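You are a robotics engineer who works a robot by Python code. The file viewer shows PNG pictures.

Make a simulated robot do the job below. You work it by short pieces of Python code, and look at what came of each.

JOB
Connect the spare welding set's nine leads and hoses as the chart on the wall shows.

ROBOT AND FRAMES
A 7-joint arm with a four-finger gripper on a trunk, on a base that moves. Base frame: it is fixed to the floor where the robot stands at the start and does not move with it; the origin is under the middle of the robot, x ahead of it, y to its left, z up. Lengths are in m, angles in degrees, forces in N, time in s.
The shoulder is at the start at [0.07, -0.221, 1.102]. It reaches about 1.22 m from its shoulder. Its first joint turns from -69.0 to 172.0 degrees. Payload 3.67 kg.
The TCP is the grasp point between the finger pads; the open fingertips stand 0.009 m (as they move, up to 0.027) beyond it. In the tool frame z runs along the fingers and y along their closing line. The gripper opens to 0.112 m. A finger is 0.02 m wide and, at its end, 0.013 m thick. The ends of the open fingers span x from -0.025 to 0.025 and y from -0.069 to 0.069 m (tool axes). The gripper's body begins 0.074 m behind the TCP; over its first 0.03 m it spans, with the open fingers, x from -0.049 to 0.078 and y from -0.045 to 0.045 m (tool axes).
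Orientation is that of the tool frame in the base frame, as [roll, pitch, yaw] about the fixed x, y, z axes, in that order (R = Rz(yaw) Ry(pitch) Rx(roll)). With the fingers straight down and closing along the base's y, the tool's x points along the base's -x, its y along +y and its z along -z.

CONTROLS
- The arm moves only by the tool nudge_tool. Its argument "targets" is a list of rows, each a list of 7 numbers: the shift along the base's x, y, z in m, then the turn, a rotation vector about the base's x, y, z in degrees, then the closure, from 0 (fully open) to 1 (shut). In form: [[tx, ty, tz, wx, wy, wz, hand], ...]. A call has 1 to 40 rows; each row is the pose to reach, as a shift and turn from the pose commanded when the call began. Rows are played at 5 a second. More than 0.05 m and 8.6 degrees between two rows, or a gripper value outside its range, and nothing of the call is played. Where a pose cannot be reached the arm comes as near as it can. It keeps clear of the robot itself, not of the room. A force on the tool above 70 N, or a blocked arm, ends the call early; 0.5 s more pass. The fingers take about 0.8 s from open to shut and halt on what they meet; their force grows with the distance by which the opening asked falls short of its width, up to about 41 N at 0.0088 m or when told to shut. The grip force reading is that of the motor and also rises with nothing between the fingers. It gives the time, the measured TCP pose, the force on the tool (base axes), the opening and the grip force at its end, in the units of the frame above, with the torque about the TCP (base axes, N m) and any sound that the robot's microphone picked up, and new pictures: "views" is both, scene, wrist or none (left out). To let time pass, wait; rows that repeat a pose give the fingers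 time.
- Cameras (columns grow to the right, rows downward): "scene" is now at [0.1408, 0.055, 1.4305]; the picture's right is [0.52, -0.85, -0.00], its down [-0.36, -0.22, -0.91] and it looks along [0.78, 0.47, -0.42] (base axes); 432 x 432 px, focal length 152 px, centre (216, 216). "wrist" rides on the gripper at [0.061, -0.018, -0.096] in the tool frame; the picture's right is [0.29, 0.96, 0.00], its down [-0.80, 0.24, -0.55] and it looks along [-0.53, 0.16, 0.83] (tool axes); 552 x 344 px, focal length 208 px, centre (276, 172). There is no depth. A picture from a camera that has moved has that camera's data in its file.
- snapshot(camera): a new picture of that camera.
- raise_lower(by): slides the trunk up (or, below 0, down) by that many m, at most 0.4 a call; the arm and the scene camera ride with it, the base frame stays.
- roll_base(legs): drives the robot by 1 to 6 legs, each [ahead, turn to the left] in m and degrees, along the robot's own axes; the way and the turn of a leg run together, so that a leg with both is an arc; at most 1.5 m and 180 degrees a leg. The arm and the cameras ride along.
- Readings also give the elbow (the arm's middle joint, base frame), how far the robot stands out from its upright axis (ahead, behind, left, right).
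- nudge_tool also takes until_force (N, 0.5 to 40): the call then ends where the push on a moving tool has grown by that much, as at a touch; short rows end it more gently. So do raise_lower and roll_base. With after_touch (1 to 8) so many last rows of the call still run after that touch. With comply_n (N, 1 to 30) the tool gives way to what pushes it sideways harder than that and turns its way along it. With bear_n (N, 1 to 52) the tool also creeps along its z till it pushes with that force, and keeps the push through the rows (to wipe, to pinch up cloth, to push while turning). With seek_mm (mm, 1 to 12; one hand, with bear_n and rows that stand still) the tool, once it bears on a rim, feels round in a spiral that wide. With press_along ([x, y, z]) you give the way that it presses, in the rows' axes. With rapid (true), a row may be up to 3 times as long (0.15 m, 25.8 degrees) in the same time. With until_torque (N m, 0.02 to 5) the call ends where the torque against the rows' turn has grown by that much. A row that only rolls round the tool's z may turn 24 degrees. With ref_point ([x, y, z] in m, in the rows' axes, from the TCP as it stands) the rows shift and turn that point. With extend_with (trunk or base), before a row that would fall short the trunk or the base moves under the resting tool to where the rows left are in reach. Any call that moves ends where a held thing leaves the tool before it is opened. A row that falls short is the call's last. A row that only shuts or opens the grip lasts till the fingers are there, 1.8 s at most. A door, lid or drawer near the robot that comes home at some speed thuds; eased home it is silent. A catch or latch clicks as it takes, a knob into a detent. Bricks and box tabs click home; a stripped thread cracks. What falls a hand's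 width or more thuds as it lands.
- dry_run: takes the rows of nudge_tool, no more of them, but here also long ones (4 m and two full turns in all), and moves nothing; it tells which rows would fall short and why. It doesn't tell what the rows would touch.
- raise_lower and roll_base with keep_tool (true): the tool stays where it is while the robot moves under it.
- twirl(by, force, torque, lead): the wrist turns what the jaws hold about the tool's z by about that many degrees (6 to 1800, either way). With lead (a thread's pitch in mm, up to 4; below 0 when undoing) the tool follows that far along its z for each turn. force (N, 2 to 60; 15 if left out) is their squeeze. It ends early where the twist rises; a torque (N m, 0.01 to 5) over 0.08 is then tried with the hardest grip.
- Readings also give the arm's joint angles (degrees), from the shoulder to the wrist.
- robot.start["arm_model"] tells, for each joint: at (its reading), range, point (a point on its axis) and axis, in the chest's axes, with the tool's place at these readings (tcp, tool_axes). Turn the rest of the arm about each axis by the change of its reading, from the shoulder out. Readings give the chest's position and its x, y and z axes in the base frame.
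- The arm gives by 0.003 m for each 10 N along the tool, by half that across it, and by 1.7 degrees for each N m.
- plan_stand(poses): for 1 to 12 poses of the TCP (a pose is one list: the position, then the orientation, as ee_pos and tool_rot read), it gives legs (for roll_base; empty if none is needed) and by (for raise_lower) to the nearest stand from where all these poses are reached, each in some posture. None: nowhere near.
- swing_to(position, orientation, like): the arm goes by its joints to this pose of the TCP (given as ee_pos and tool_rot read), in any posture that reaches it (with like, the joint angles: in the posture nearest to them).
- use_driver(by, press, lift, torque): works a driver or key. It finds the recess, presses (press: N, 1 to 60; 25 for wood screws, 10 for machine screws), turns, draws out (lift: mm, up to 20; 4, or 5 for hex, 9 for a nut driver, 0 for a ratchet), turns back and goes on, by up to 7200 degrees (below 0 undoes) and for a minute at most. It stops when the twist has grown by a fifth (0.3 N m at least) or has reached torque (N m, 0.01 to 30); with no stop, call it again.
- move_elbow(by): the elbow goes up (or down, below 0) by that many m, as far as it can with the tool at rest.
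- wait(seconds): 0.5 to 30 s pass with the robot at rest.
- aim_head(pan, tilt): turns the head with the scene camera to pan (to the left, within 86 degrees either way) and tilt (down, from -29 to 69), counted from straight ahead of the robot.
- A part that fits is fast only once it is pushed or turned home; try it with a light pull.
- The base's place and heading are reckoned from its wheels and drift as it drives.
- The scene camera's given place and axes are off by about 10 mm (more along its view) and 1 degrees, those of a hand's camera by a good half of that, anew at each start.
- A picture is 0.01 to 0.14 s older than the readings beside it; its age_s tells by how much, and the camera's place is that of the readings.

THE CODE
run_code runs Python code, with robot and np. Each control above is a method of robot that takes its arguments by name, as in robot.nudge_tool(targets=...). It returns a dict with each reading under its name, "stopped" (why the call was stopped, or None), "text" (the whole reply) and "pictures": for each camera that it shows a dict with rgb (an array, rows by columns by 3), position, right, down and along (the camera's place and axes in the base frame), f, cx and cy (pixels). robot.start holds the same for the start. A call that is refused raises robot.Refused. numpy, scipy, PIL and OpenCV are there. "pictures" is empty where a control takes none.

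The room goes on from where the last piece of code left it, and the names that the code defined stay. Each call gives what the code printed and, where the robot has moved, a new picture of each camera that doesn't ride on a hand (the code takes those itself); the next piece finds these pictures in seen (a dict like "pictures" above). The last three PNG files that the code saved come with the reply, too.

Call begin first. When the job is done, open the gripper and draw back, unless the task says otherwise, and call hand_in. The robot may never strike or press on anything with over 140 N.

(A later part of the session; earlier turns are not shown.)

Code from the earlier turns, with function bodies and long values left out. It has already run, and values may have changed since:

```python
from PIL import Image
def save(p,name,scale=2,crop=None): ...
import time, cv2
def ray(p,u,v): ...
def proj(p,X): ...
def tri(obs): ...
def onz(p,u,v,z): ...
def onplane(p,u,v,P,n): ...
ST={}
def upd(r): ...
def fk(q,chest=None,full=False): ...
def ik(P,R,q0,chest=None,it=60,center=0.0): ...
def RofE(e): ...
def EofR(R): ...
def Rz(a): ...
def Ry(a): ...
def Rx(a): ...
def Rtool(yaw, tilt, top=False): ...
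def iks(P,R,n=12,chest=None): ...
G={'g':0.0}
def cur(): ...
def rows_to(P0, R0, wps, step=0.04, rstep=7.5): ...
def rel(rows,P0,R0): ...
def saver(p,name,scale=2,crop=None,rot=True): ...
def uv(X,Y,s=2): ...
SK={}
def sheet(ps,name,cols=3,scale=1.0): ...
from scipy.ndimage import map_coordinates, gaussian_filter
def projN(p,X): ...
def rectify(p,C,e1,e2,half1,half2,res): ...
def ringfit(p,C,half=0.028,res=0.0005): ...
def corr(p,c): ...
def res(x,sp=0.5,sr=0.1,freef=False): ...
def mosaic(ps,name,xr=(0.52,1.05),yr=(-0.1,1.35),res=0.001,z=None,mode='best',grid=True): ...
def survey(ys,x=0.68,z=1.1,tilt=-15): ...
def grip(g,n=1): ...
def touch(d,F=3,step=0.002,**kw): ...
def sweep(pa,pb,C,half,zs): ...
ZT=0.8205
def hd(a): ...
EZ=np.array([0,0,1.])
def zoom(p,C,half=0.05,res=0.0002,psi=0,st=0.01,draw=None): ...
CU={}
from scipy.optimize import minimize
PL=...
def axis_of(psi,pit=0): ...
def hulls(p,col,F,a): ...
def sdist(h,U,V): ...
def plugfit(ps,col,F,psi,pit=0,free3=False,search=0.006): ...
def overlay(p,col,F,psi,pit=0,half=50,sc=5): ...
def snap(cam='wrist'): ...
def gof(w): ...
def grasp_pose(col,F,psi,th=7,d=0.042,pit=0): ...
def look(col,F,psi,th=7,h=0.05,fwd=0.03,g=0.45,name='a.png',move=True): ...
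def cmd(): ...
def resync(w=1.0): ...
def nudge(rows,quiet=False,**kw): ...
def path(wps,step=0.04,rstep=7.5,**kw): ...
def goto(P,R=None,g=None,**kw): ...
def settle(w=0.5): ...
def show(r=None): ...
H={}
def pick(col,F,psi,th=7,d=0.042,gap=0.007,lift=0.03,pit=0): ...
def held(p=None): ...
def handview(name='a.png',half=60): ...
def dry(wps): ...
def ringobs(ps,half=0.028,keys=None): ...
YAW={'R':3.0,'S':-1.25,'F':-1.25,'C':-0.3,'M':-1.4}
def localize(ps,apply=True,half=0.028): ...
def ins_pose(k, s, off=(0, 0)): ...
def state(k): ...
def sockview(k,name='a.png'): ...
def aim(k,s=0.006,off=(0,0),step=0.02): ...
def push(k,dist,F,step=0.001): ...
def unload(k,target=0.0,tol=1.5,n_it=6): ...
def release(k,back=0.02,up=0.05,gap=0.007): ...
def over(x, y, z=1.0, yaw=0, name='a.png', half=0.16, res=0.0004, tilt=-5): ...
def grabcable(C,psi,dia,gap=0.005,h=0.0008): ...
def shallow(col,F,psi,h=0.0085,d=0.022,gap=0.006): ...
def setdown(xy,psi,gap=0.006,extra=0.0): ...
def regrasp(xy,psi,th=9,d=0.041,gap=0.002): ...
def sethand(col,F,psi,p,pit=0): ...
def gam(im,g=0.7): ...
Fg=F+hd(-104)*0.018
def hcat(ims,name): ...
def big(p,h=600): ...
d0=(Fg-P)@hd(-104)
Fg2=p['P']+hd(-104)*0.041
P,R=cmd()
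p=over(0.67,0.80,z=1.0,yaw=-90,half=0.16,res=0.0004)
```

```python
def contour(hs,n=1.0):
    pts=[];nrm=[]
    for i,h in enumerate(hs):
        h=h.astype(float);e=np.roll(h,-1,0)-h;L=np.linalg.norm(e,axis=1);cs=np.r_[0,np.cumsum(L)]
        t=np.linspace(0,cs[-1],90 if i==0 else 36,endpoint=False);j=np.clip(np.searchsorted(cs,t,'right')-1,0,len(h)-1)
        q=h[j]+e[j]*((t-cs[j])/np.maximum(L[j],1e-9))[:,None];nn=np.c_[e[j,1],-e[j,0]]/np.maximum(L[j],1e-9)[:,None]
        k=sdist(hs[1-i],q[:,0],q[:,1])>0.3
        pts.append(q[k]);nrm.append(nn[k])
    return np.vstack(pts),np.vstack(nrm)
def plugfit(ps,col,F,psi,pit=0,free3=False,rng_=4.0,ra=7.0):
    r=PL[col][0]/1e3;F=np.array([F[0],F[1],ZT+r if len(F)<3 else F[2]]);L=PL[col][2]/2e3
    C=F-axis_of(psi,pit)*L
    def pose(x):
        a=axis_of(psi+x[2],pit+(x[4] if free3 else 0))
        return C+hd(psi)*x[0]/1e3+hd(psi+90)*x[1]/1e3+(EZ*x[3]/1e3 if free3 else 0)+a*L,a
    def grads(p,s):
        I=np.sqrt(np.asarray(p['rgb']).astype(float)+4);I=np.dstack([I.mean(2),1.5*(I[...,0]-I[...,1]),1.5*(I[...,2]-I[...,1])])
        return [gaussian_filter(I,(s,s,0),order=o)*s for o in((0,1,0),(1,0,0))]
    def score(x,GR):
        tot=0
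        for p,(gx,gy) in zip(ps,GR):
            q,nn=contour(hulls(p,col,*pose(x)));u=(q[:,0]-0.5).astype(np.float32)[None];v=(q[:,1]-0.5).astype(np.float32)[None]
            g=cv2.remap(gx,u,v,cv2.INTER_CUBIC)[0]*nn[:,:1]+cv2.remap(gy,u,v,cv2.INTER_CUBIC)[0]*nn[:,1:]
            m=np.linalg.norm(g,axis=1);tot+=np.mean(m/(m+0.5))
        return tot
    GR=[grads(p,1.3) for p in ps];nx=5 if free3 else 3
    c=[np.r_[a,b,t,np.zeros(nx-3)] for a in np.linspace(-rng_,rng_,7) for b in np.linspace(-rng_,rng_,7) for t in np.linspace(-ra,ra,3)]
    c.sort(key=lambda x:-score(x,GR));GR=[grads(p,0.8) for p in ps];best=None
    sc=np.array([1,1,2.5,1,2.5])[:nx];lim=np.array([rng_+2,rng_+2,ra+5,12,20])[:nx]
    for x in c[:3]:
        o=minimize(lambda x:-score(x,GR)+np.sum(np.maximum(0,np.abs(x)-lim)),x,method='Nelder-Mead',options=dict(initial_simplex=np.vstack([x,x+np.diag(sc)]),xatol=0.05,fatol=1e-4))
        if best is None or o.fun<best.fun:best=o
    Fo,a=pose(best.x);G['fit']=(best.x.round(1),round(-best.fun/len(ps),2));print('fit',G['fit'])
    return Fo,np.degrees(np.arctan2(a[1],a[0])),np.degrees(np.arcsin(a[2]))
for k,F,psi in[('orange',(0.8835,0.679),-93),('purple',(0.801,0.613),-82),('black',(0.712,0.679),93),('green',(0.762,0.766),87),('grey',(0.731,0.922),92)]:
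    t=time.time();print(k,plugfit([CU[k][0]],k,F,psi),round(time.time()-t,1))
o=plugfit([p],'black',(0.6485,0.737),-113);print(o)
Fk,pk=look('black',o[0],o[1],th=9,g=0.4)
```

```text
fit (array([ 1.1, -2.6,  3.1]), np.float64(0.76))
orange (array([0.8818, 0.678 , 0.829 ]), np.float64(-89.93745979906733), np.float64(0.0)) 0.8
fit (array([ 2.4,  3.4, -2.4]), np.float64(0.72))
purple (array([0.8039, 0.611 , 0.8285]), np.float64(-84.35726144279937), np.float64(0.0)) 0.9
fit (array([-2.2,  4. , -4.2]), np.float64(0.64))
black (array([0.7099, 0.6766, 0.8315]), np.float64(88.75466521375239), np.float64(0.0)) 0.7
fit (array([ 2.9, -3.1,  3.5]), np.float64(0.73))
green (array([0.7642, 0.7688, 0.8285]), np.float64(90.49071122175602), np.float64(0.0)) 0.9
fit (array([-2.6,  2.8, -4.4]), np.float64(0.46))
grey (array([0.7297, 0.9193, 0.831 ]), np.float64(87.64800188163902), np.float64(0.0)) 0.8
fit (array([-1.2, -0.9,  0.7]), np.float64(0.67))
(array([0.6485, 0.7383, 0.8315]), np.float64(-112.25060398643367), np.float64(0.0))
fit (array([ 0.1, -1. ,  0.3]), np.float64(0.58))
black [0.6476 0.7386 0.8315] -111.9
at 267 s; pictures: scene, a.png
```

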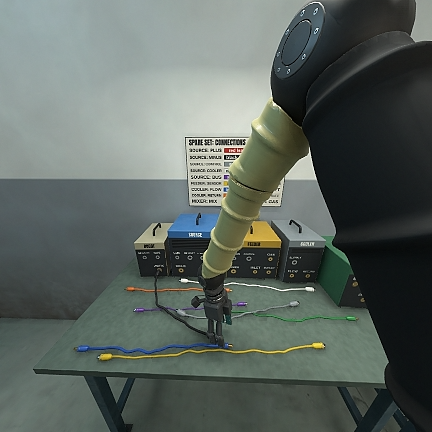

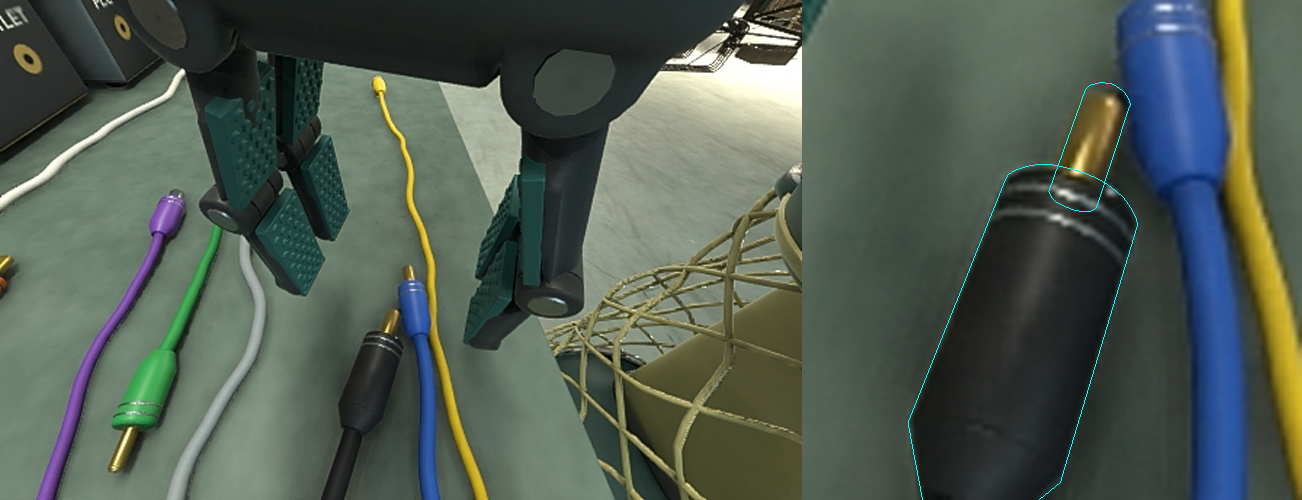

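```python
def pick(col,F,psi,th=7,d=0.042,gap=0.006,lift=0.03,pit=0,side=0.0):
    P,R=grasp_pose(col,F,psi,th,d,pit);P=P+EZ*0.0007+hd(psi+90)*side;g=gof(2*PL[col][0]/1e3+2*gap)
    goto(P+EZ*0.035,R,g);goto(P+EZ*0.024,R,g);settle();snap();resync(0.5);goto(P+EZ*0.014,R,step=0.005)
    r=goto(P-EZ*0.002,R,g,step=0.0012,until_force=3.0,quiet=True);settle(0);p0=snap()
    z=p0['P'][2];print('down: stopped',bool(r['stopped']),'dz mm',round((z-P[2])*1e3,1),'F',ST['force'])
    if z-P[2]>0.002: print('HIGH CONTACT, not closing');return False
    if ST['force'][2]>2: nudge([[0,0,0.0004,0,0,0,g]])
    if side: nudge([list(map(float,np.r_[-hd(psi+90)*side,0,0,0,g]))])
    nudge([[0,0,0,0,0,0,gof(2*PL[col][0]/1e3-0.002)]]);grip(1.0);settle(0);p=snap();G['gp']=p
    q=dict(p);q['P']=p['P'].copy();q['P'][2]=0.4*p['P'][2]+0.3*z+0.3*P[2]
    sethand(col,F,psi,q,pit);H['w']=ST['grip_width']
    if lift:
        goto(cmd()[0]+EZ*lift,step=0.01);settle()
    show();return True
def handview(name='a.png',half=50):
    p=snap();G['hv']=p
    hcat([gam(big(p,500),0.8),gam(overlay(p,H['col'],*held(p),half=half,sc=250//half),0.8)],name);return p
if pick('black',Fk,pk,th=9,d=0.042,gap=0.003): handview()
```

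```text
down: stopped True dz mm -1.4 F [-0.5, -1.0, 1.5]
in hand [-0.0382  0.      0.0255] [-0.9873  0.      0.1588]
t 277.0 P [0.6642, 0.7763, 0.8804] rot [-179.9, 9.2, 68.1] F [-0.2, -0.8, -1.1] T [0.03, -0.04, -0.01] w 0.0212 37.5 q [148.0, -12.0, 29.0, 123.0, -22.0, -33.0, 162.0] elb [0.5, 0.66, 1.52] lean 0.0001
at 277 s; pictures: scene, a.png
```

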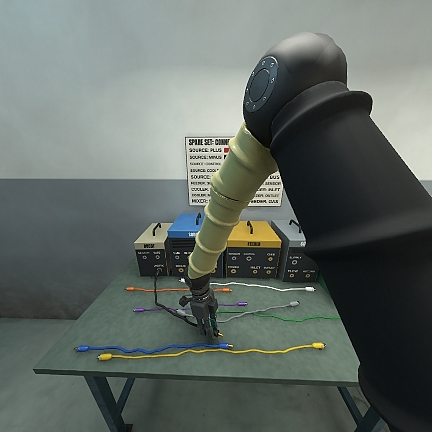

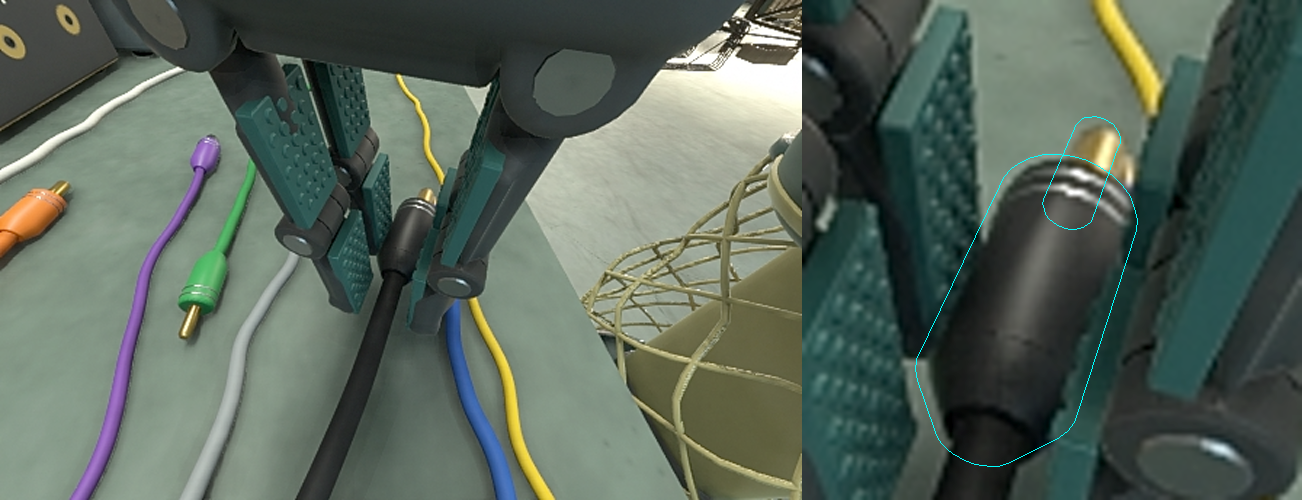

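```python
H['F']=H['F']+[0,0,0.0006]
k='S_MINUS'
path([([0.68,0.79,0.93],Rtool(-105,9)),([0.75,0.80,0.95],Rtool(-70,9)),([0.82,0.86,0.95],Rtool(-30,9))],step=0.025);settle();LP=[snap()]
goto([0.865,0.91,0.93],Rtool(-8,9),step=0.025);settle();LP.append(snap())
localize(LP,False)
goto(*ins_pose(k,0.03),step=0.02);aim(k);sockview(k);show()
```

```text
obs [(0, 'F_CONTROL'), (0, 'F_INLET'), (0, 'F_OUTLET'), (1, 'S_COOLER'), (1, 'S_PLUS')]
shift mm,deg [-1.59 -0.58 -0.13 -0.28] +- [0.59 0.58 0.33 0.18] rms 0.03770434546744325
tip depth/left/up mm [-6.5  0.5  0.6] of 20.0 F [ 0.3 -0.4 -0.3] T [0.01, 0.0, -0.01] w 0.0212
t 285.7 P [0.9081, 0.9481, 0.8965] rot [179.8, 9.2, 178.9] F [0.3, -0.4, -0.3] T [0.01, 0.0, -0.01] w 0.0212 37.6 q [122.0, -4.0, 48.0, 85.0, -57.0, -52.0, 70.0] elb [0.66, 0.59, 1.36] lean 0.0001
at 286 s; pictures: scene, a.png
```

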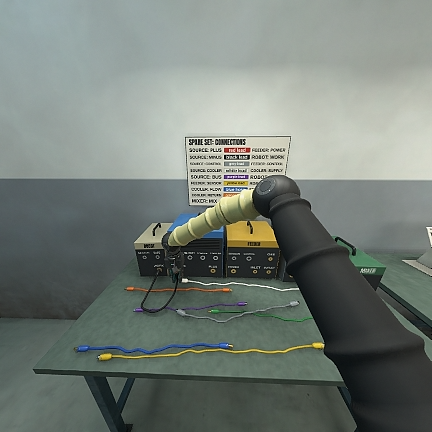

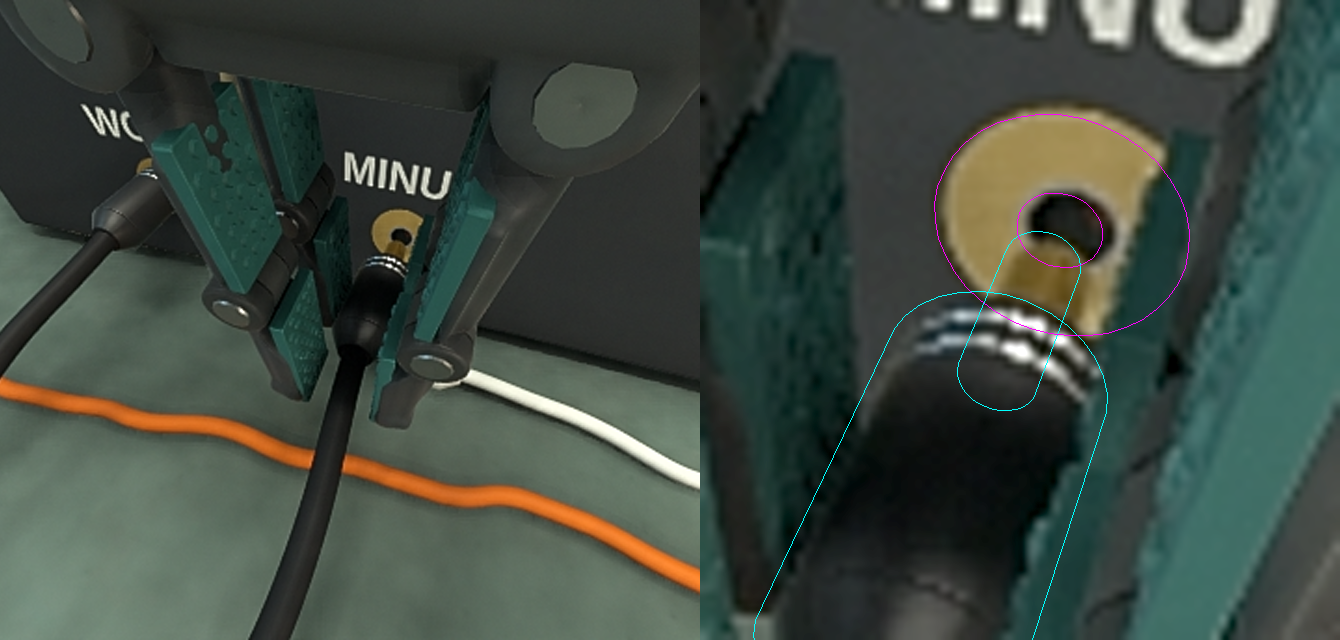

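```python
def lat(k,l,u):
    return nudge([list(map(float,np.r_[hd(YAW[k[0]]+90)*l+EZ*u,0,0,0,G['g']]))]*2)
def heard(r): return [l for l in r['text'].split('\n') if l.startswith('heard')]
def drive(k,fmax=30,step=0.002):
    n=hd(YAW[k[0]]);l=hd(YAW[k[0]]+90);lp=PL[H['col']][5];snapd=False
    for i in range(22):
        f=np.array(ST['force']);f=f+[0,0,0.7]
        c=l*np.clip((f@l)/6000,-0.0005,0.0005)*(abs(f@l)>2)+EZ*np.clip(f[2]/6000,-0.0005,0.0005)*(abs(f[2])>2)
        r=nudge([list(map(float,np.r_[n*step+c,0,0,0,G['g']]))]*2,quiet=True)
        F,psi,pit=held();s=(F-SK[k])@n*1e3+lp;f=np.array(ST['force'])
        print('  %.1f:%.0f(%.0f,%.0f)'%(s,-f@n,f@l,f[2]),*heard(r),r['stopped'] or '',end='')
        if snapd:break
        if heard(r):snapd=True
        if -f@n>fmax or s>lp+3 or r['stopped']:break
    print();return snapd
def insert(k,fmax=30):
    lp=PL[H['col']][5];s=push(k,0.006+lp/2e3,5)
    if s[0]<2.5: print('ON THE RIM');return False
    ok=drive(k,fmax)
    unload(k)
    if ok:
        s=unload(k,5.0,n_it=4);print('pull test',ST['force']);unload(k)
    return ok
lat(k,-0.0008,0)
ok=insert(k);print(ok);sockview(k)
```

```text
!! stopped in row 16: the force on the tool changed by as much as was asked; the commanded pose now lies on the row's line, as far along as the tool got
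tip depth/left/up mm [ 7.8 -0.3 -1.1] of 20.0 F [-0.9  1.6 -0.8] T [0.03, -0.04, 0.12] w 0.0212
  7.9:3(3,-2)   10.5:3(1,-1)   12.0:4(0,-1)   13.6:6(0,-2)   14.1:9(0,-1)   14.4:12(-1,2)   15.7:16(-2,0)   19.1:13(-2,0) heard: snap   20.3:16(-2,-1) 
tip depth/left/up mm [20.3 -0.4 -0.1] of 20.0 F [-0.9  0.3 -2.7] T [0.01, 0.11, 0.05] w 0.0212
tip depth/left/up mm [20.4 -0.4  0. ] of 20.0 F [ 4.6  1.2 -3.5] T [0.0, 0.1, 0.14] w 0.0212
pull test [4.6, 1.2, -3.5]
tip depth/left/up mm [20.4 -0.4  0. ] of 20.0 F [ 1.2  0.5 -1.8] T [0.04, 0.0, 0.07] w 0.0212
True
at 298 s; pictures: scene, a.png
```

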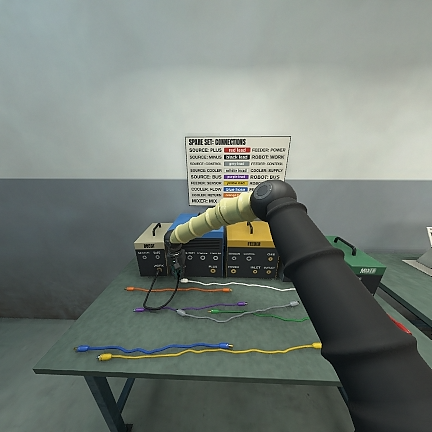

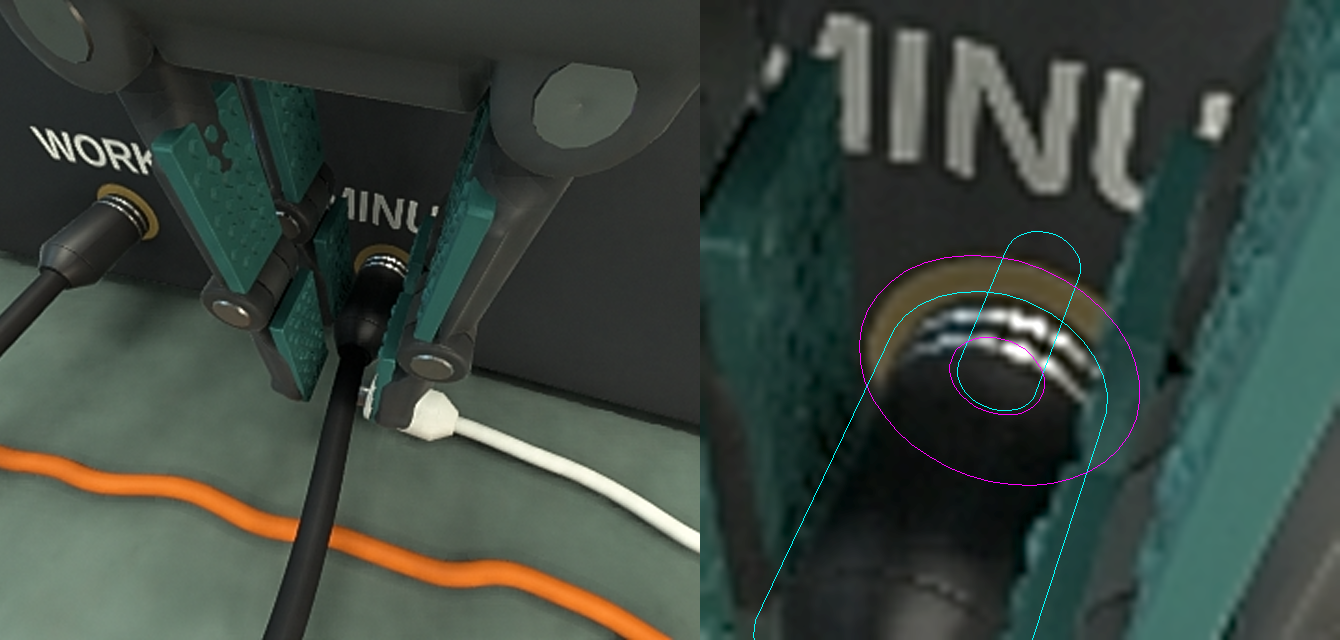

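```python
release(k);goto([0.84,0.95,1.08],Rtool(0,0))
def survey(ys,x=0.74,z=1.12,tilt=-5):
    ps=[]
    for y in ys:
        r=goto([x,y,z],Rtool(0,tilt),0)
        if r['stopped']:break
        settle();ps.append(snap())
    return ps
TS=survey([1.05,0.85,0.65,0.45,0.28])
mosaic(TS,'a.png');localize(TS+LP,True);show()
```

```text
obs [(0, 'R_SENSOR'), (0, 'R_BUS'), (0, 'S_BUS'), (1, 'R_BUS'), (1, 'S_BUS'), (1, 'S_REMOTE'), (1, 'S_CONTROL'), (1, 'S_COOLER'), (1, 'S_PLUS'), (2, 'S_CONTROL'), (2, 'S_COOLER'), (2, 'S_PLUS'), (2, 'F_CONTROL'), (2, 'F_POWER'), (2, 'F_INLET'), (2, 'F_SENSOR'), (3, 'S_BUS'), (3, 'F_CONTROL'), (3, 'F_POWER'), (3, 'F_INLET'), (3, 'F_OUTLET'), (3, 'C_FLOW'), (3, 'F_SENSOR'), (3, 'F_GAS'), (3, 'C_SUPPLY'), (4, 'F_OUTLET'), (4, 'C_FLOW'), (4, 'F_GAS'), (4, 'C_RETURN'), (4, 'C_SUPPLY'), (5, 'F_CONTROL'), (5, 'F_INLET'), (5, 'F_OUTLET'), (6, 'S_COOLER'), (6, 'S_PLUS')]
shift mm,deg [-1.76 -0.47 -0.37 -0.23] +- [0.28 0.26 0.23 0.05] rms 0.07385593664609812
t 314.2 P [0.739, 0.2791, 1.1205] rot [179.9, -5.0, -180.0] F [0.3, 0.2, -0.6] T [-0.02, 0.0, 0.0] w 0.1122 0.1 q [155.0, 67.0, 37.0, 108.0, -64.0, -97.0, 32.0] elb [0.33, 0.06, 1.3] lean 0.0007
at 314 s; pictures: scene, a.png
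```

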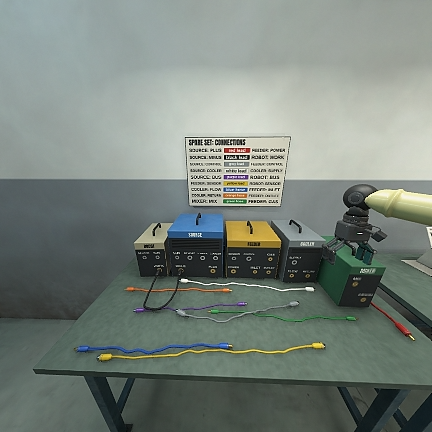

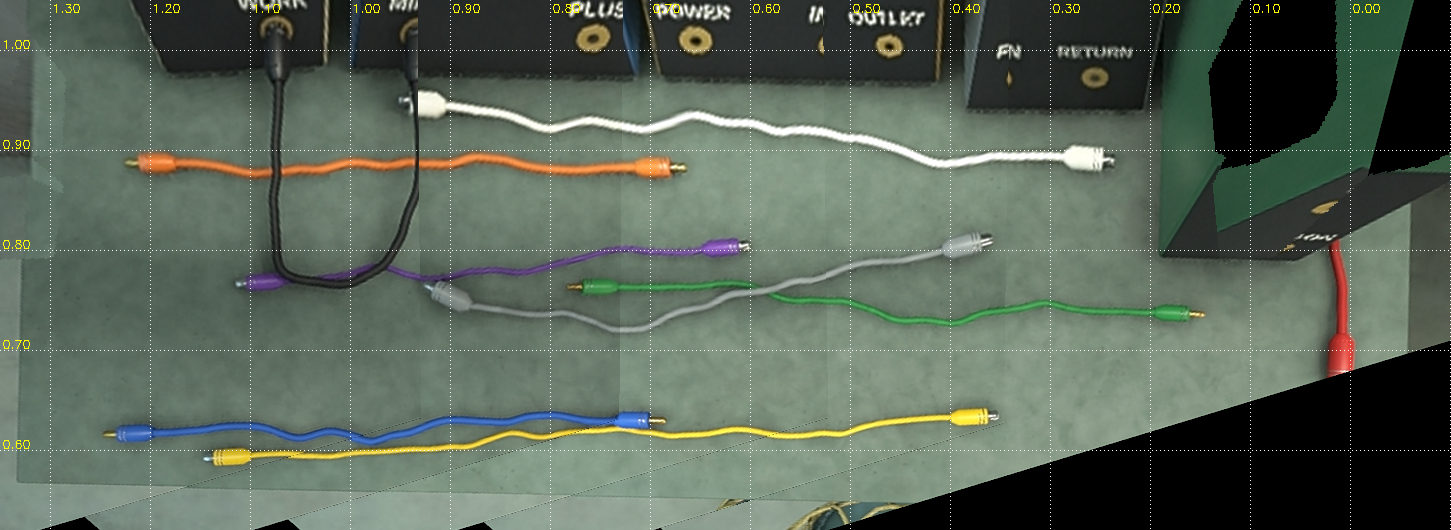

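```python
def elbow_up(zmin=1.4):
    if ST['elbow'][2]<zmin:
        upd(robot.move_elbow(by=float(zmin-ST['elbow'][2]+0.03)));settle()
goto([0.78,0.55,1.0],Rtool(-45,7),0.45);elbow_up(1.4)
Fk,pk=look('purple',(0.803,0.612),-85);show()
```

```text
fit (array([-0.9, -1.4,  0.9]), np.float64(0.69))
purple [0.8018 0.6128 0.8285] -84.1
t 318.6 P [0.8044, 0.6051, 0.8996] rot [-180.0, 7.1, 94.8] F [-0.4, 0.3, -0.3] T [-0.02, 0.0, -0.01] w 0.0619 0.0 q [134.0, 25.0, 35.0, 115.0, -64.0, -55.0, 147.0] elb [0.58, 0.33, 1.42] lean 0.0004
at 319 s; pictures: scene, a.png
```

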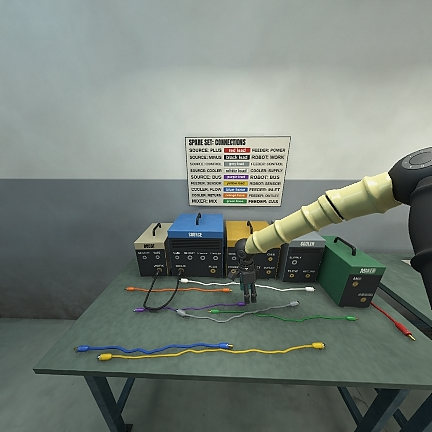

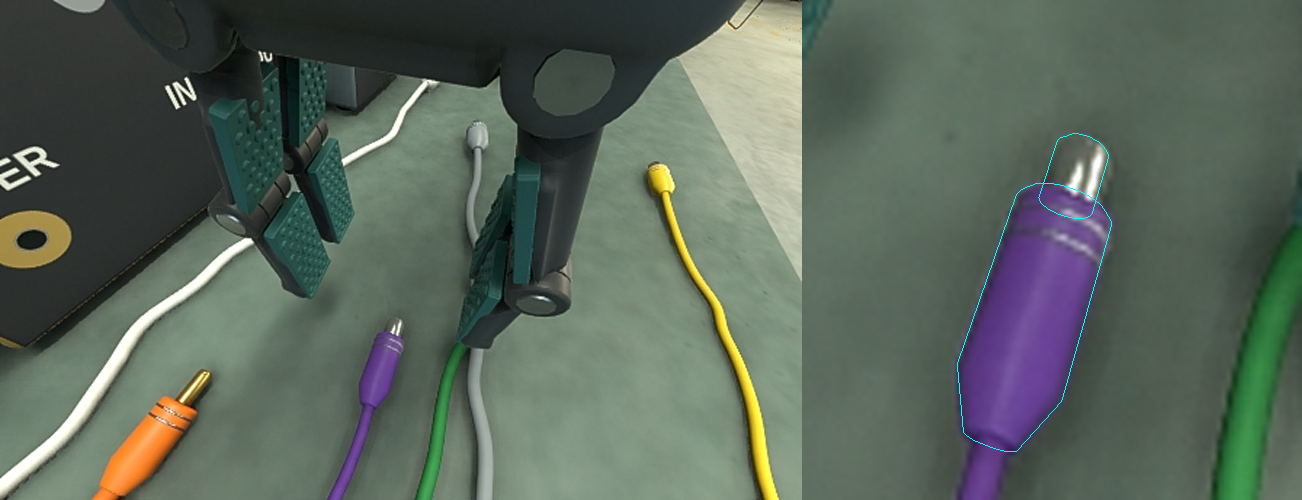

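```python
if pick('purple',Fk,pk,th=7,d=0.042,lift=0.02):
    handview('b.png')
    r=path([([0.83,0.55,0.875],Rtool(-80,7)),([0.845,0.45,0.875],Rtool(-88,7)),([0.845,0.36,0.875],Rtool(-90,7))],step=0.02,until_force=6)
    settle();show();S=snap('scene');save(S,'a.png',4,(100,230,380,370))
```

```text
down: stopped True dz mm -0.7 F [-0.3, 0.7, 0.0]
in hand [-0.0399  0.      0.0269] [-0.9929  0.      0.1186]
t 328.6 P [0.7989, 0.6546, 0.8705] rot [-180.0, 6.8, 96.2] F [0.0, 0.5, 0.7] T [-0.02, 0.01, -0.01] w 0.0158 40.6 q [130.0, 20.0, 36.0, 114.0, -65.0, -52.0, 150.0] elb [0.61, 0.38, 1.41] lean 0.0003
t 341.5 P [0.8445, 0.3604, 0.874] rot [-180.0, 7.1, 90.0] F [-0.8, 0.1, 0.1] T [0.04, -0.05, -0.03] w 0.0158 41.0 q [136.0, 43.0, 21.0, 108.0, -70.0, -57.0, 129.0] elb [0.51, 0.19, 1.37] lean 0.0006
at 342 s; pictures: scene, b.png, a.png
```

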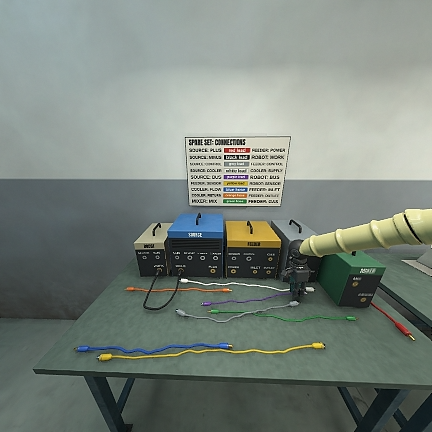

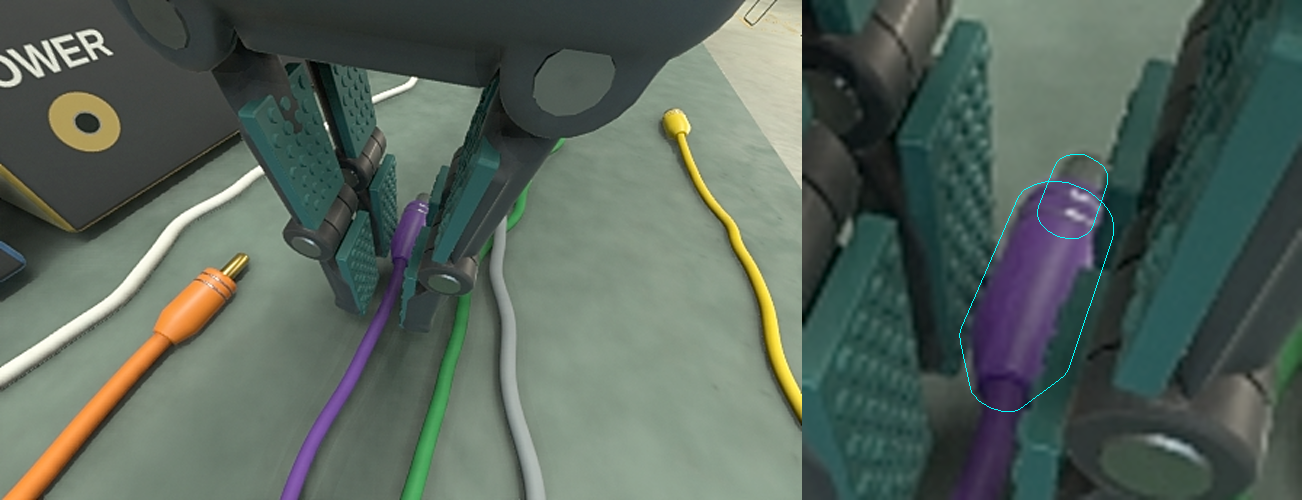

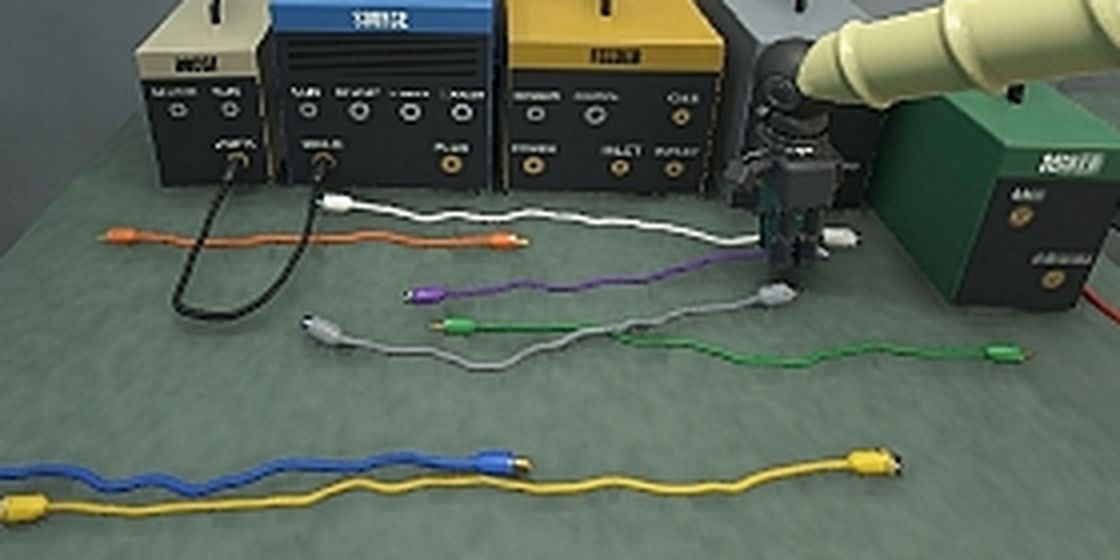

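```python
setdown((0.845,0.318),-90)
goto([0.80,0.6,0.97],Rtool(-30,0))
p=over(0.76,0.85,z=1.0,yaw=0,half=0.16,res=0.0004)
```

```text
dz 0.2
at 352 s; pictures: scene, a.png
```

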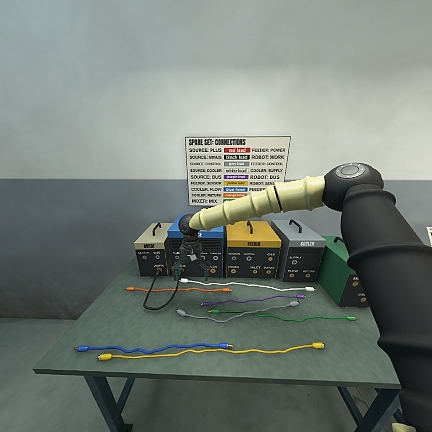

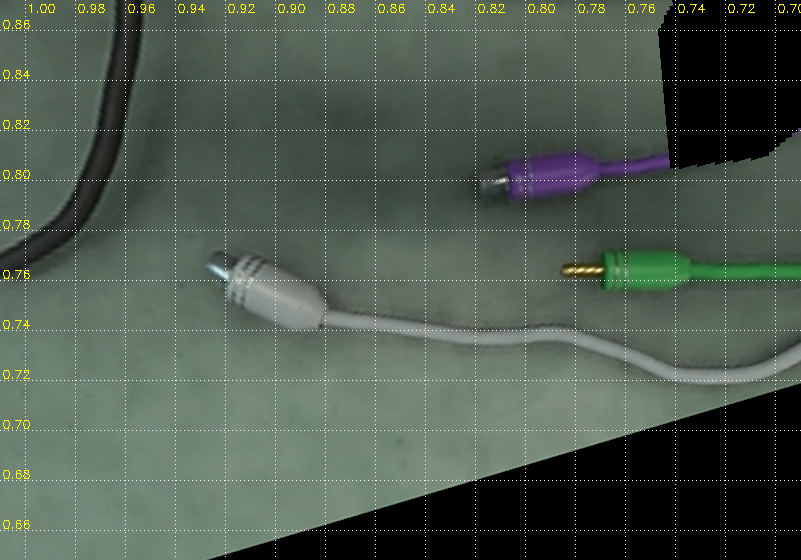

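```python
Fk,pk=look('grey',(0.762,0.916),64,name='b.png')
if G['fit'][1]>0.4 and pick('grey',Fk,pk,th=5,d=0.034,lift=0.02):
    wps=[([0.70,0.95,0.89],Rtool(95,5)),([0.675,1.05,0.885],Rtool(95,5)),([0.675,1.225,0.88],Rtool(90,5))]
    if dry(wps):
        r=path(wps,step=0.02,until_force=6)
    settle();show();S=snap('scene');save(S,'a.png',4,(30,230,380,380))
```

```text
fit (array([-0.8,  0.1,  0.4]), np.float64(0.59))
grey [0.7615 0.9154 0.831 ] 64.4
down: stopped True dz mm -0.8 F [-0.7, 1.0, 0.5]
in hand [-0.0322  0.      0.0213] [-0.9965  0.      0.0837]
t 364.7 P [0.7454, 0.8855, 0.8694] rot [179.9, 4.8, -115.5] F [-0.4, 0.3, -0.6] T [-0.02, 0.03, -0.01] w 0.0208 36.6 q [114.0, 13.0, 62.0, 111.0, -76.0, -58.0, 24.0] elb [0.69, 0.44, 1.31] lean 0.0001
every row is in reach
t 380.0 P [0.6761, 1.2251, 0.88] rot [-179.8, 5.2, -89.9] F [0.3, 0.5, -1.0] T [0.0, 0.01, 0.01] w 0.0208 36.9 q [108.0, -20.0, 72.0, 78.0, -68.0, -66.0, 3.0] elb [0.67, 0.75, 1.24] lean -0.0001
at 380 s; pictures: scene, b.png, a.png
```

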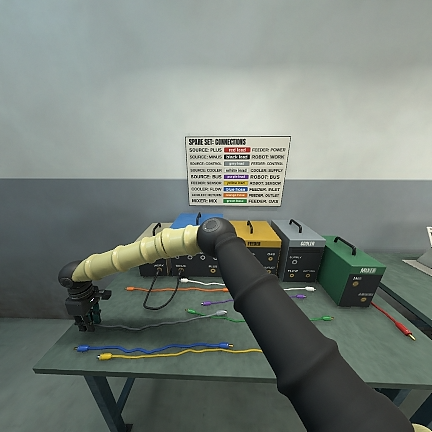

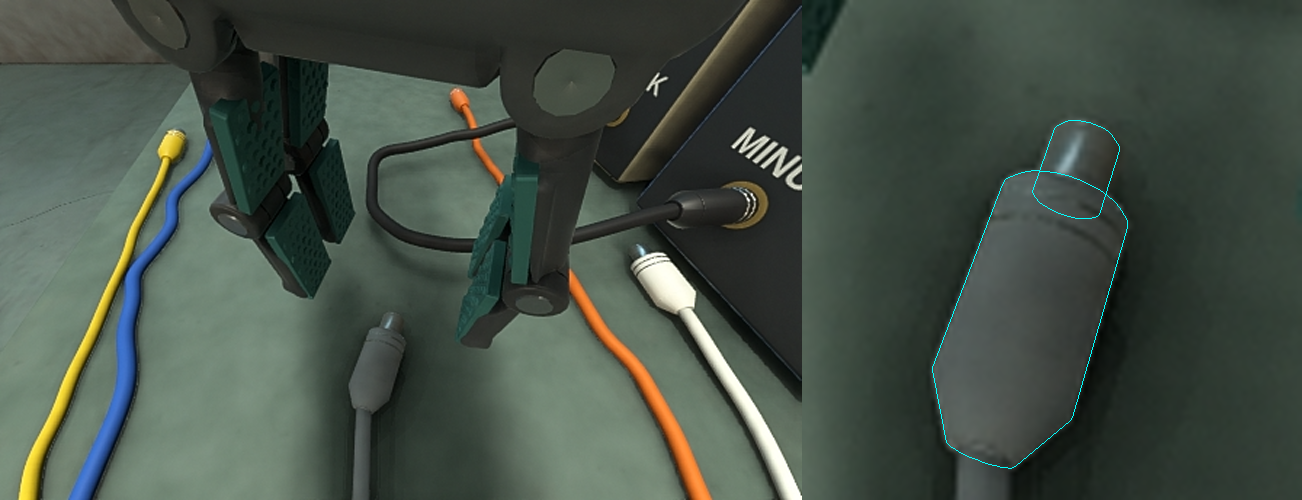

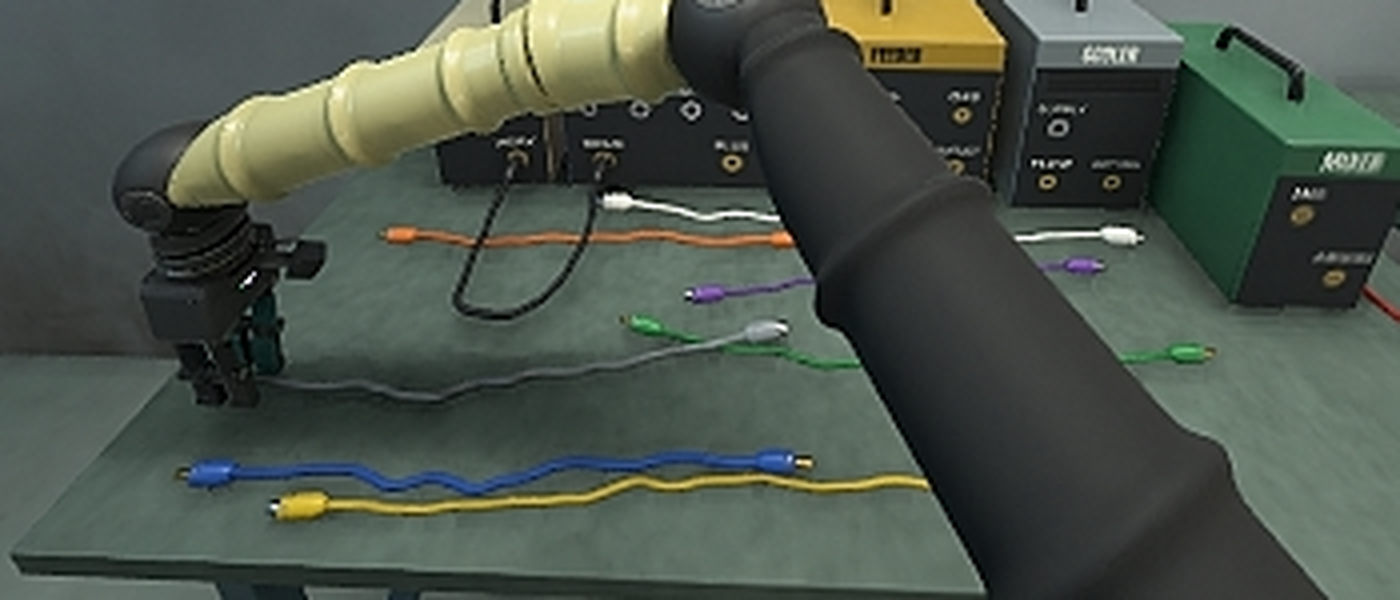

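```python
setdown((0.678,1.258),90)
goto([0.72,1.0,0.98],Rtool(30,0))
p=over(0.74,0.78,z=1.0,yaw=0,half=0.16,res=0.0004)
```

```text
dz -0.6
at 390 s; pictures: scene, a.png
```

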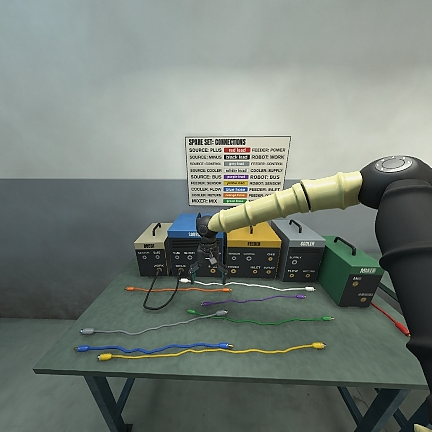

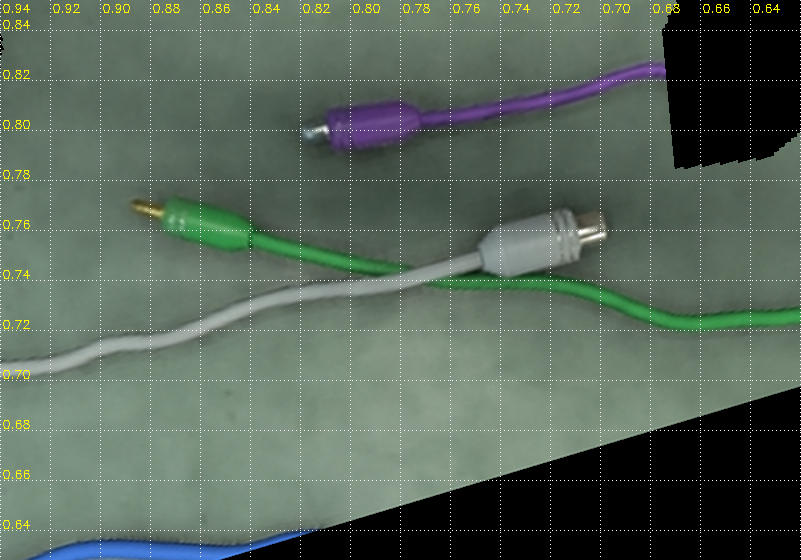

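```python
o=plugfit([p],'grey',(0.759,0.709),-78);print(o)
goto([0.75,0.74,0.93],Rtool(-70,0),0.65)
if shallow('grey',o[0],o[1],h=0.0062,d=0.02,gap=0.005):
    goto(cmd()[0]+EZ*0.05,step=0.015)
    goto([0.69,0.73,0.90],Rtool(-90,0),step=0.02)
    setdown((0.683,0.705),-90)
goto([0.72,0.45,0.95],Rtool(-90,0));elbow_up(1.4)
p=over(0.72,0.28,z=0.98,yaw=-90,half=0.13,res=0.0004);show()
```

```text
fit (array([-2.3, -1.2,  4. ]), np.float64(0.66))
(array([0.7587, 0.7113, 0.831 ]), np.float64(-73.968014175343), np.float64(0.0))
down dz 0.8 False [-0.2, 0.1, 0.0]
w 0.0207 17.1
dz 0.8
t 412.0 P [0.7211, 0.2508, 0.9793] rot [179.9, -4.9, 89.8] F [0.6, 0.3, 0.7] T [-0.03, -0.01, 0.02] w 0.1115 0.1 q [169.0, 47.0, -8.0, 115.0, -49.0, -55.0, 103.0] elb [0.31, 0.15, 1.45] lean 0.0006
at 412 s; pictures: scene, a.png
```

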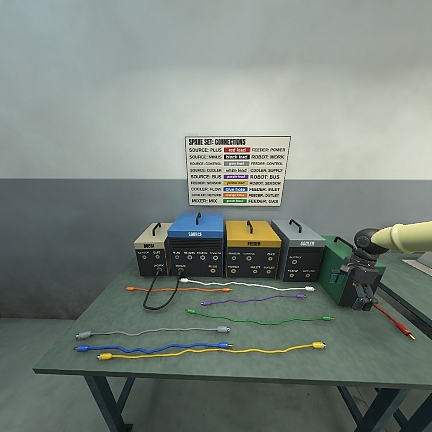

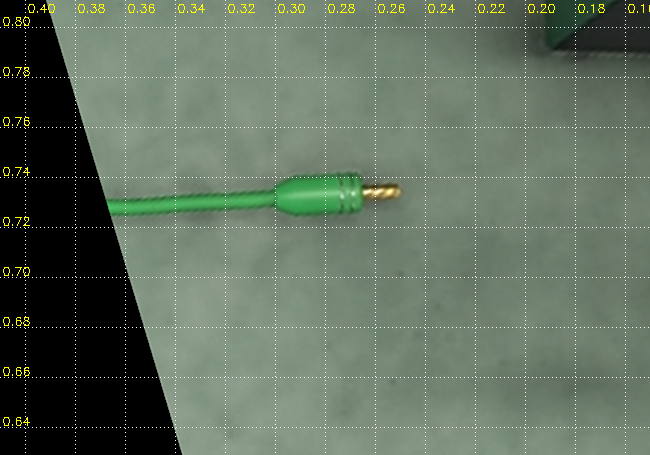

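```python
def boxes():
    return [(SK['R_WORK'][:2],YAW['R'],-0.048,0.113,1.05),(SK['S_PLUS'][:2],YAW['S'],-0.058,0.238,1.14),(SK['F_POWER'][:2],YAW['F'],-0.243,0.045,1.08),
            (SK['C_FLOW'][:2],YAW['C'],-0.135,0.047,1.11),(SK['M_MIX'][:2],YAW['M'],-0.105,0.042,1.07)]
def gpts(g):
    w=0.112*(1-g)/2;zt=0.027 if w<0.035 else 0.02;pts=[]
    for sx in(-1,0,1):
        for sy in(-1,1):
            pts+=[(0.025*sx,sy*(w+0.013),zt),(0.025*sx,sy*(w+0.02),-0.012),(0.028*sx,sy*max(0.045,w/2+0.03),-0.05),(0.031*sx,sy*0.045,-0.074),(0.031*sx,sy*0.045,-0.13)]
    for y in(-0.03,0.03):pts+=[(-0.049,y,-0.076),(-0.049,y,-0.12)]
    pts+=[(0.09,-0.035,-0.11),(0.09,0,-0.11),(0.07,-0.04,-0.095)]
    for a in np.arange(0,6.2,0.785):pts+=[(0.036*np.cos(a),0.036*np.sin(a),-0.16),(0.047*np.cos(a),0.047*np.sin(a),-0.2215)]
    return np.array(pts)
def clearance(P,R,g):
    X=gpts(g)@R.T+P;best=1
    for c,yaw,y0,y1,top in boxes():
        L=(X-np.r_[c,0])@Rz(yaw)
        for lo,hi in(([0,y0,0.8],[0.35,y1,top]),([0.06,(y0+y1)/2-0.012,0.8],[0.25,(y0+y1)/2+0.012,top+0.05])):
            d=np.maximum(np.array(lo)-L,L-np.array(hi));dd=np.where((d>0).any(1),np.linalg.norm(np.maximum(d,0),axis=1),d.max(1));best=min(best,dd.min())
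    return best
_path=path
def path(wps,step=0.04,rstep=7.5,margin=0.006,**kw):
    P0,R0=cmd();w2=[(w[0],w[1],G['g'] if len(w)<3 or w[2] is None else w[2]) for w in wps]
    c0=clearance(P0,R0,G['g'])
    for P,R,g in rows_to(P0,R0,w2,0.015,5):
        c=clearance(P,R,g)
        if c<min(margin,c0-0.001): raise RuntimeError('clearance %.4f at %s'%(c,P))
    r=_path(wps,step,rstep,**kw)
    if abs(ST['chest axes'][1][2])>0.003:print('LEAN',ST['chest axes'])
    return r
print(clearance(*cmd(),0))
o=plugfit([p],'green',(0.734,0.266),-88);print(o)
goto([0.71,0.30,0.96],Rtool(-88,0),0.7)
if pick('green',o[0],o[1],th=3,d=0.03,lift=0.025):
    r=path([([0.66,0.24,0.885],Rtool(-115,3)),([0.625,0.14,0.885],Rtool(-105,3))],step=0.02);show()
    setdown((0.615,0.095),-100)
    goto([0.66,0.35,1.0],Rtool(-60,0));show()
```

```text
0.025237107799904335
fit (array([-0.5, -0.2,  2.2]), np.float64(0.75))
(array([0.7344, 0.2665, 0.8285]), np.float64(-85.76983754608446), np.float64(0.0))
down: stopped True dz mm -1.3 F [0.4, -1.0, 2.2]
in hand [-0.0282  0.      0.0216] [-0.9987  0.      0.0516]
t 423.8 P [0.7333, 0.296, 0.8741] rot [-180.0, 2.8, 94.8] F [0.4, -0.5, -1.0] T [0.0, -0.04, -0.02] w 0.0157 40.6 q [153.0, 39.0, -4.0, 120.0, -60.0, -41.0, 113.0] elb [0.43, 0.2, 1.46] lean 0.0006
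t 426.4 P [0.6255, 0.1397, 0.8848] rot [-179.9, 3.0, 74.9] F [0.5, 0.1, -1.1] T [0.0, 0.04, -0.05] w 0.0157 40.9 q [164.0, 36.0, -31.0, 120.0, -46.0, -34.0, 103.0] elb [0.35, 0.21, 1.49] lean 0.0009
dz 0.1
t 434.2 P [0.6598, 0.3482, 0.9979] rot [-179.9, 0.0, 120.0] F [0.5, 0.4, 0.5] T [0.0, -0.03, 0.01] w 0.0283 0.1 q [170.0, 23.0, -12.0, 129.0, -32.0, -40.0, 69.0] elb [0.33, 0.32, 1.57] lean 0.0012
at 434 s; pictures: scene
```

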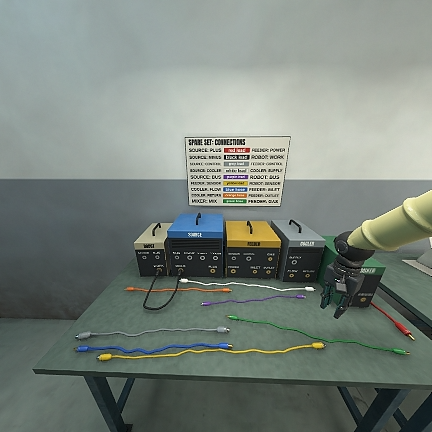

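```python
goto([0.76,0.68,0.98],Rtool(30,5),0.45)
Fk,pk=look('purple',(0.800,0.809),98,name='b.png')
if G['fit'][1]>0.5 and pick('purple',Fk,pk,th=7,d=0.042,lift=0.03): handview()
```

```text
fit (array([-1.1, -0.6,  0.4]), np.float64(0.67))
purple [0.8006 0.808  0.8285] 98.4
down: stopped False dz mm -0.9 F [0.0, -0.2, 2.1]
in hand [-0.0401  0.      0.0267] [-0.993   0.      0.1182]
t 450.2 P [0.8071, 0.7653, 0.8793] rot [-179.9, 6.8, -81.6] F [0.7, -0.2, 0.3] T [-0.02, 0.03, -0.04] w 0.016 38.7 q [124.0, 20.0, 46.0, 110.0, -60.0, -48.0, -32.0] elb [0.64, 0.38, 1.37] lean 0.0003
at 450 s; pictures: scene, b.png, a.png
```

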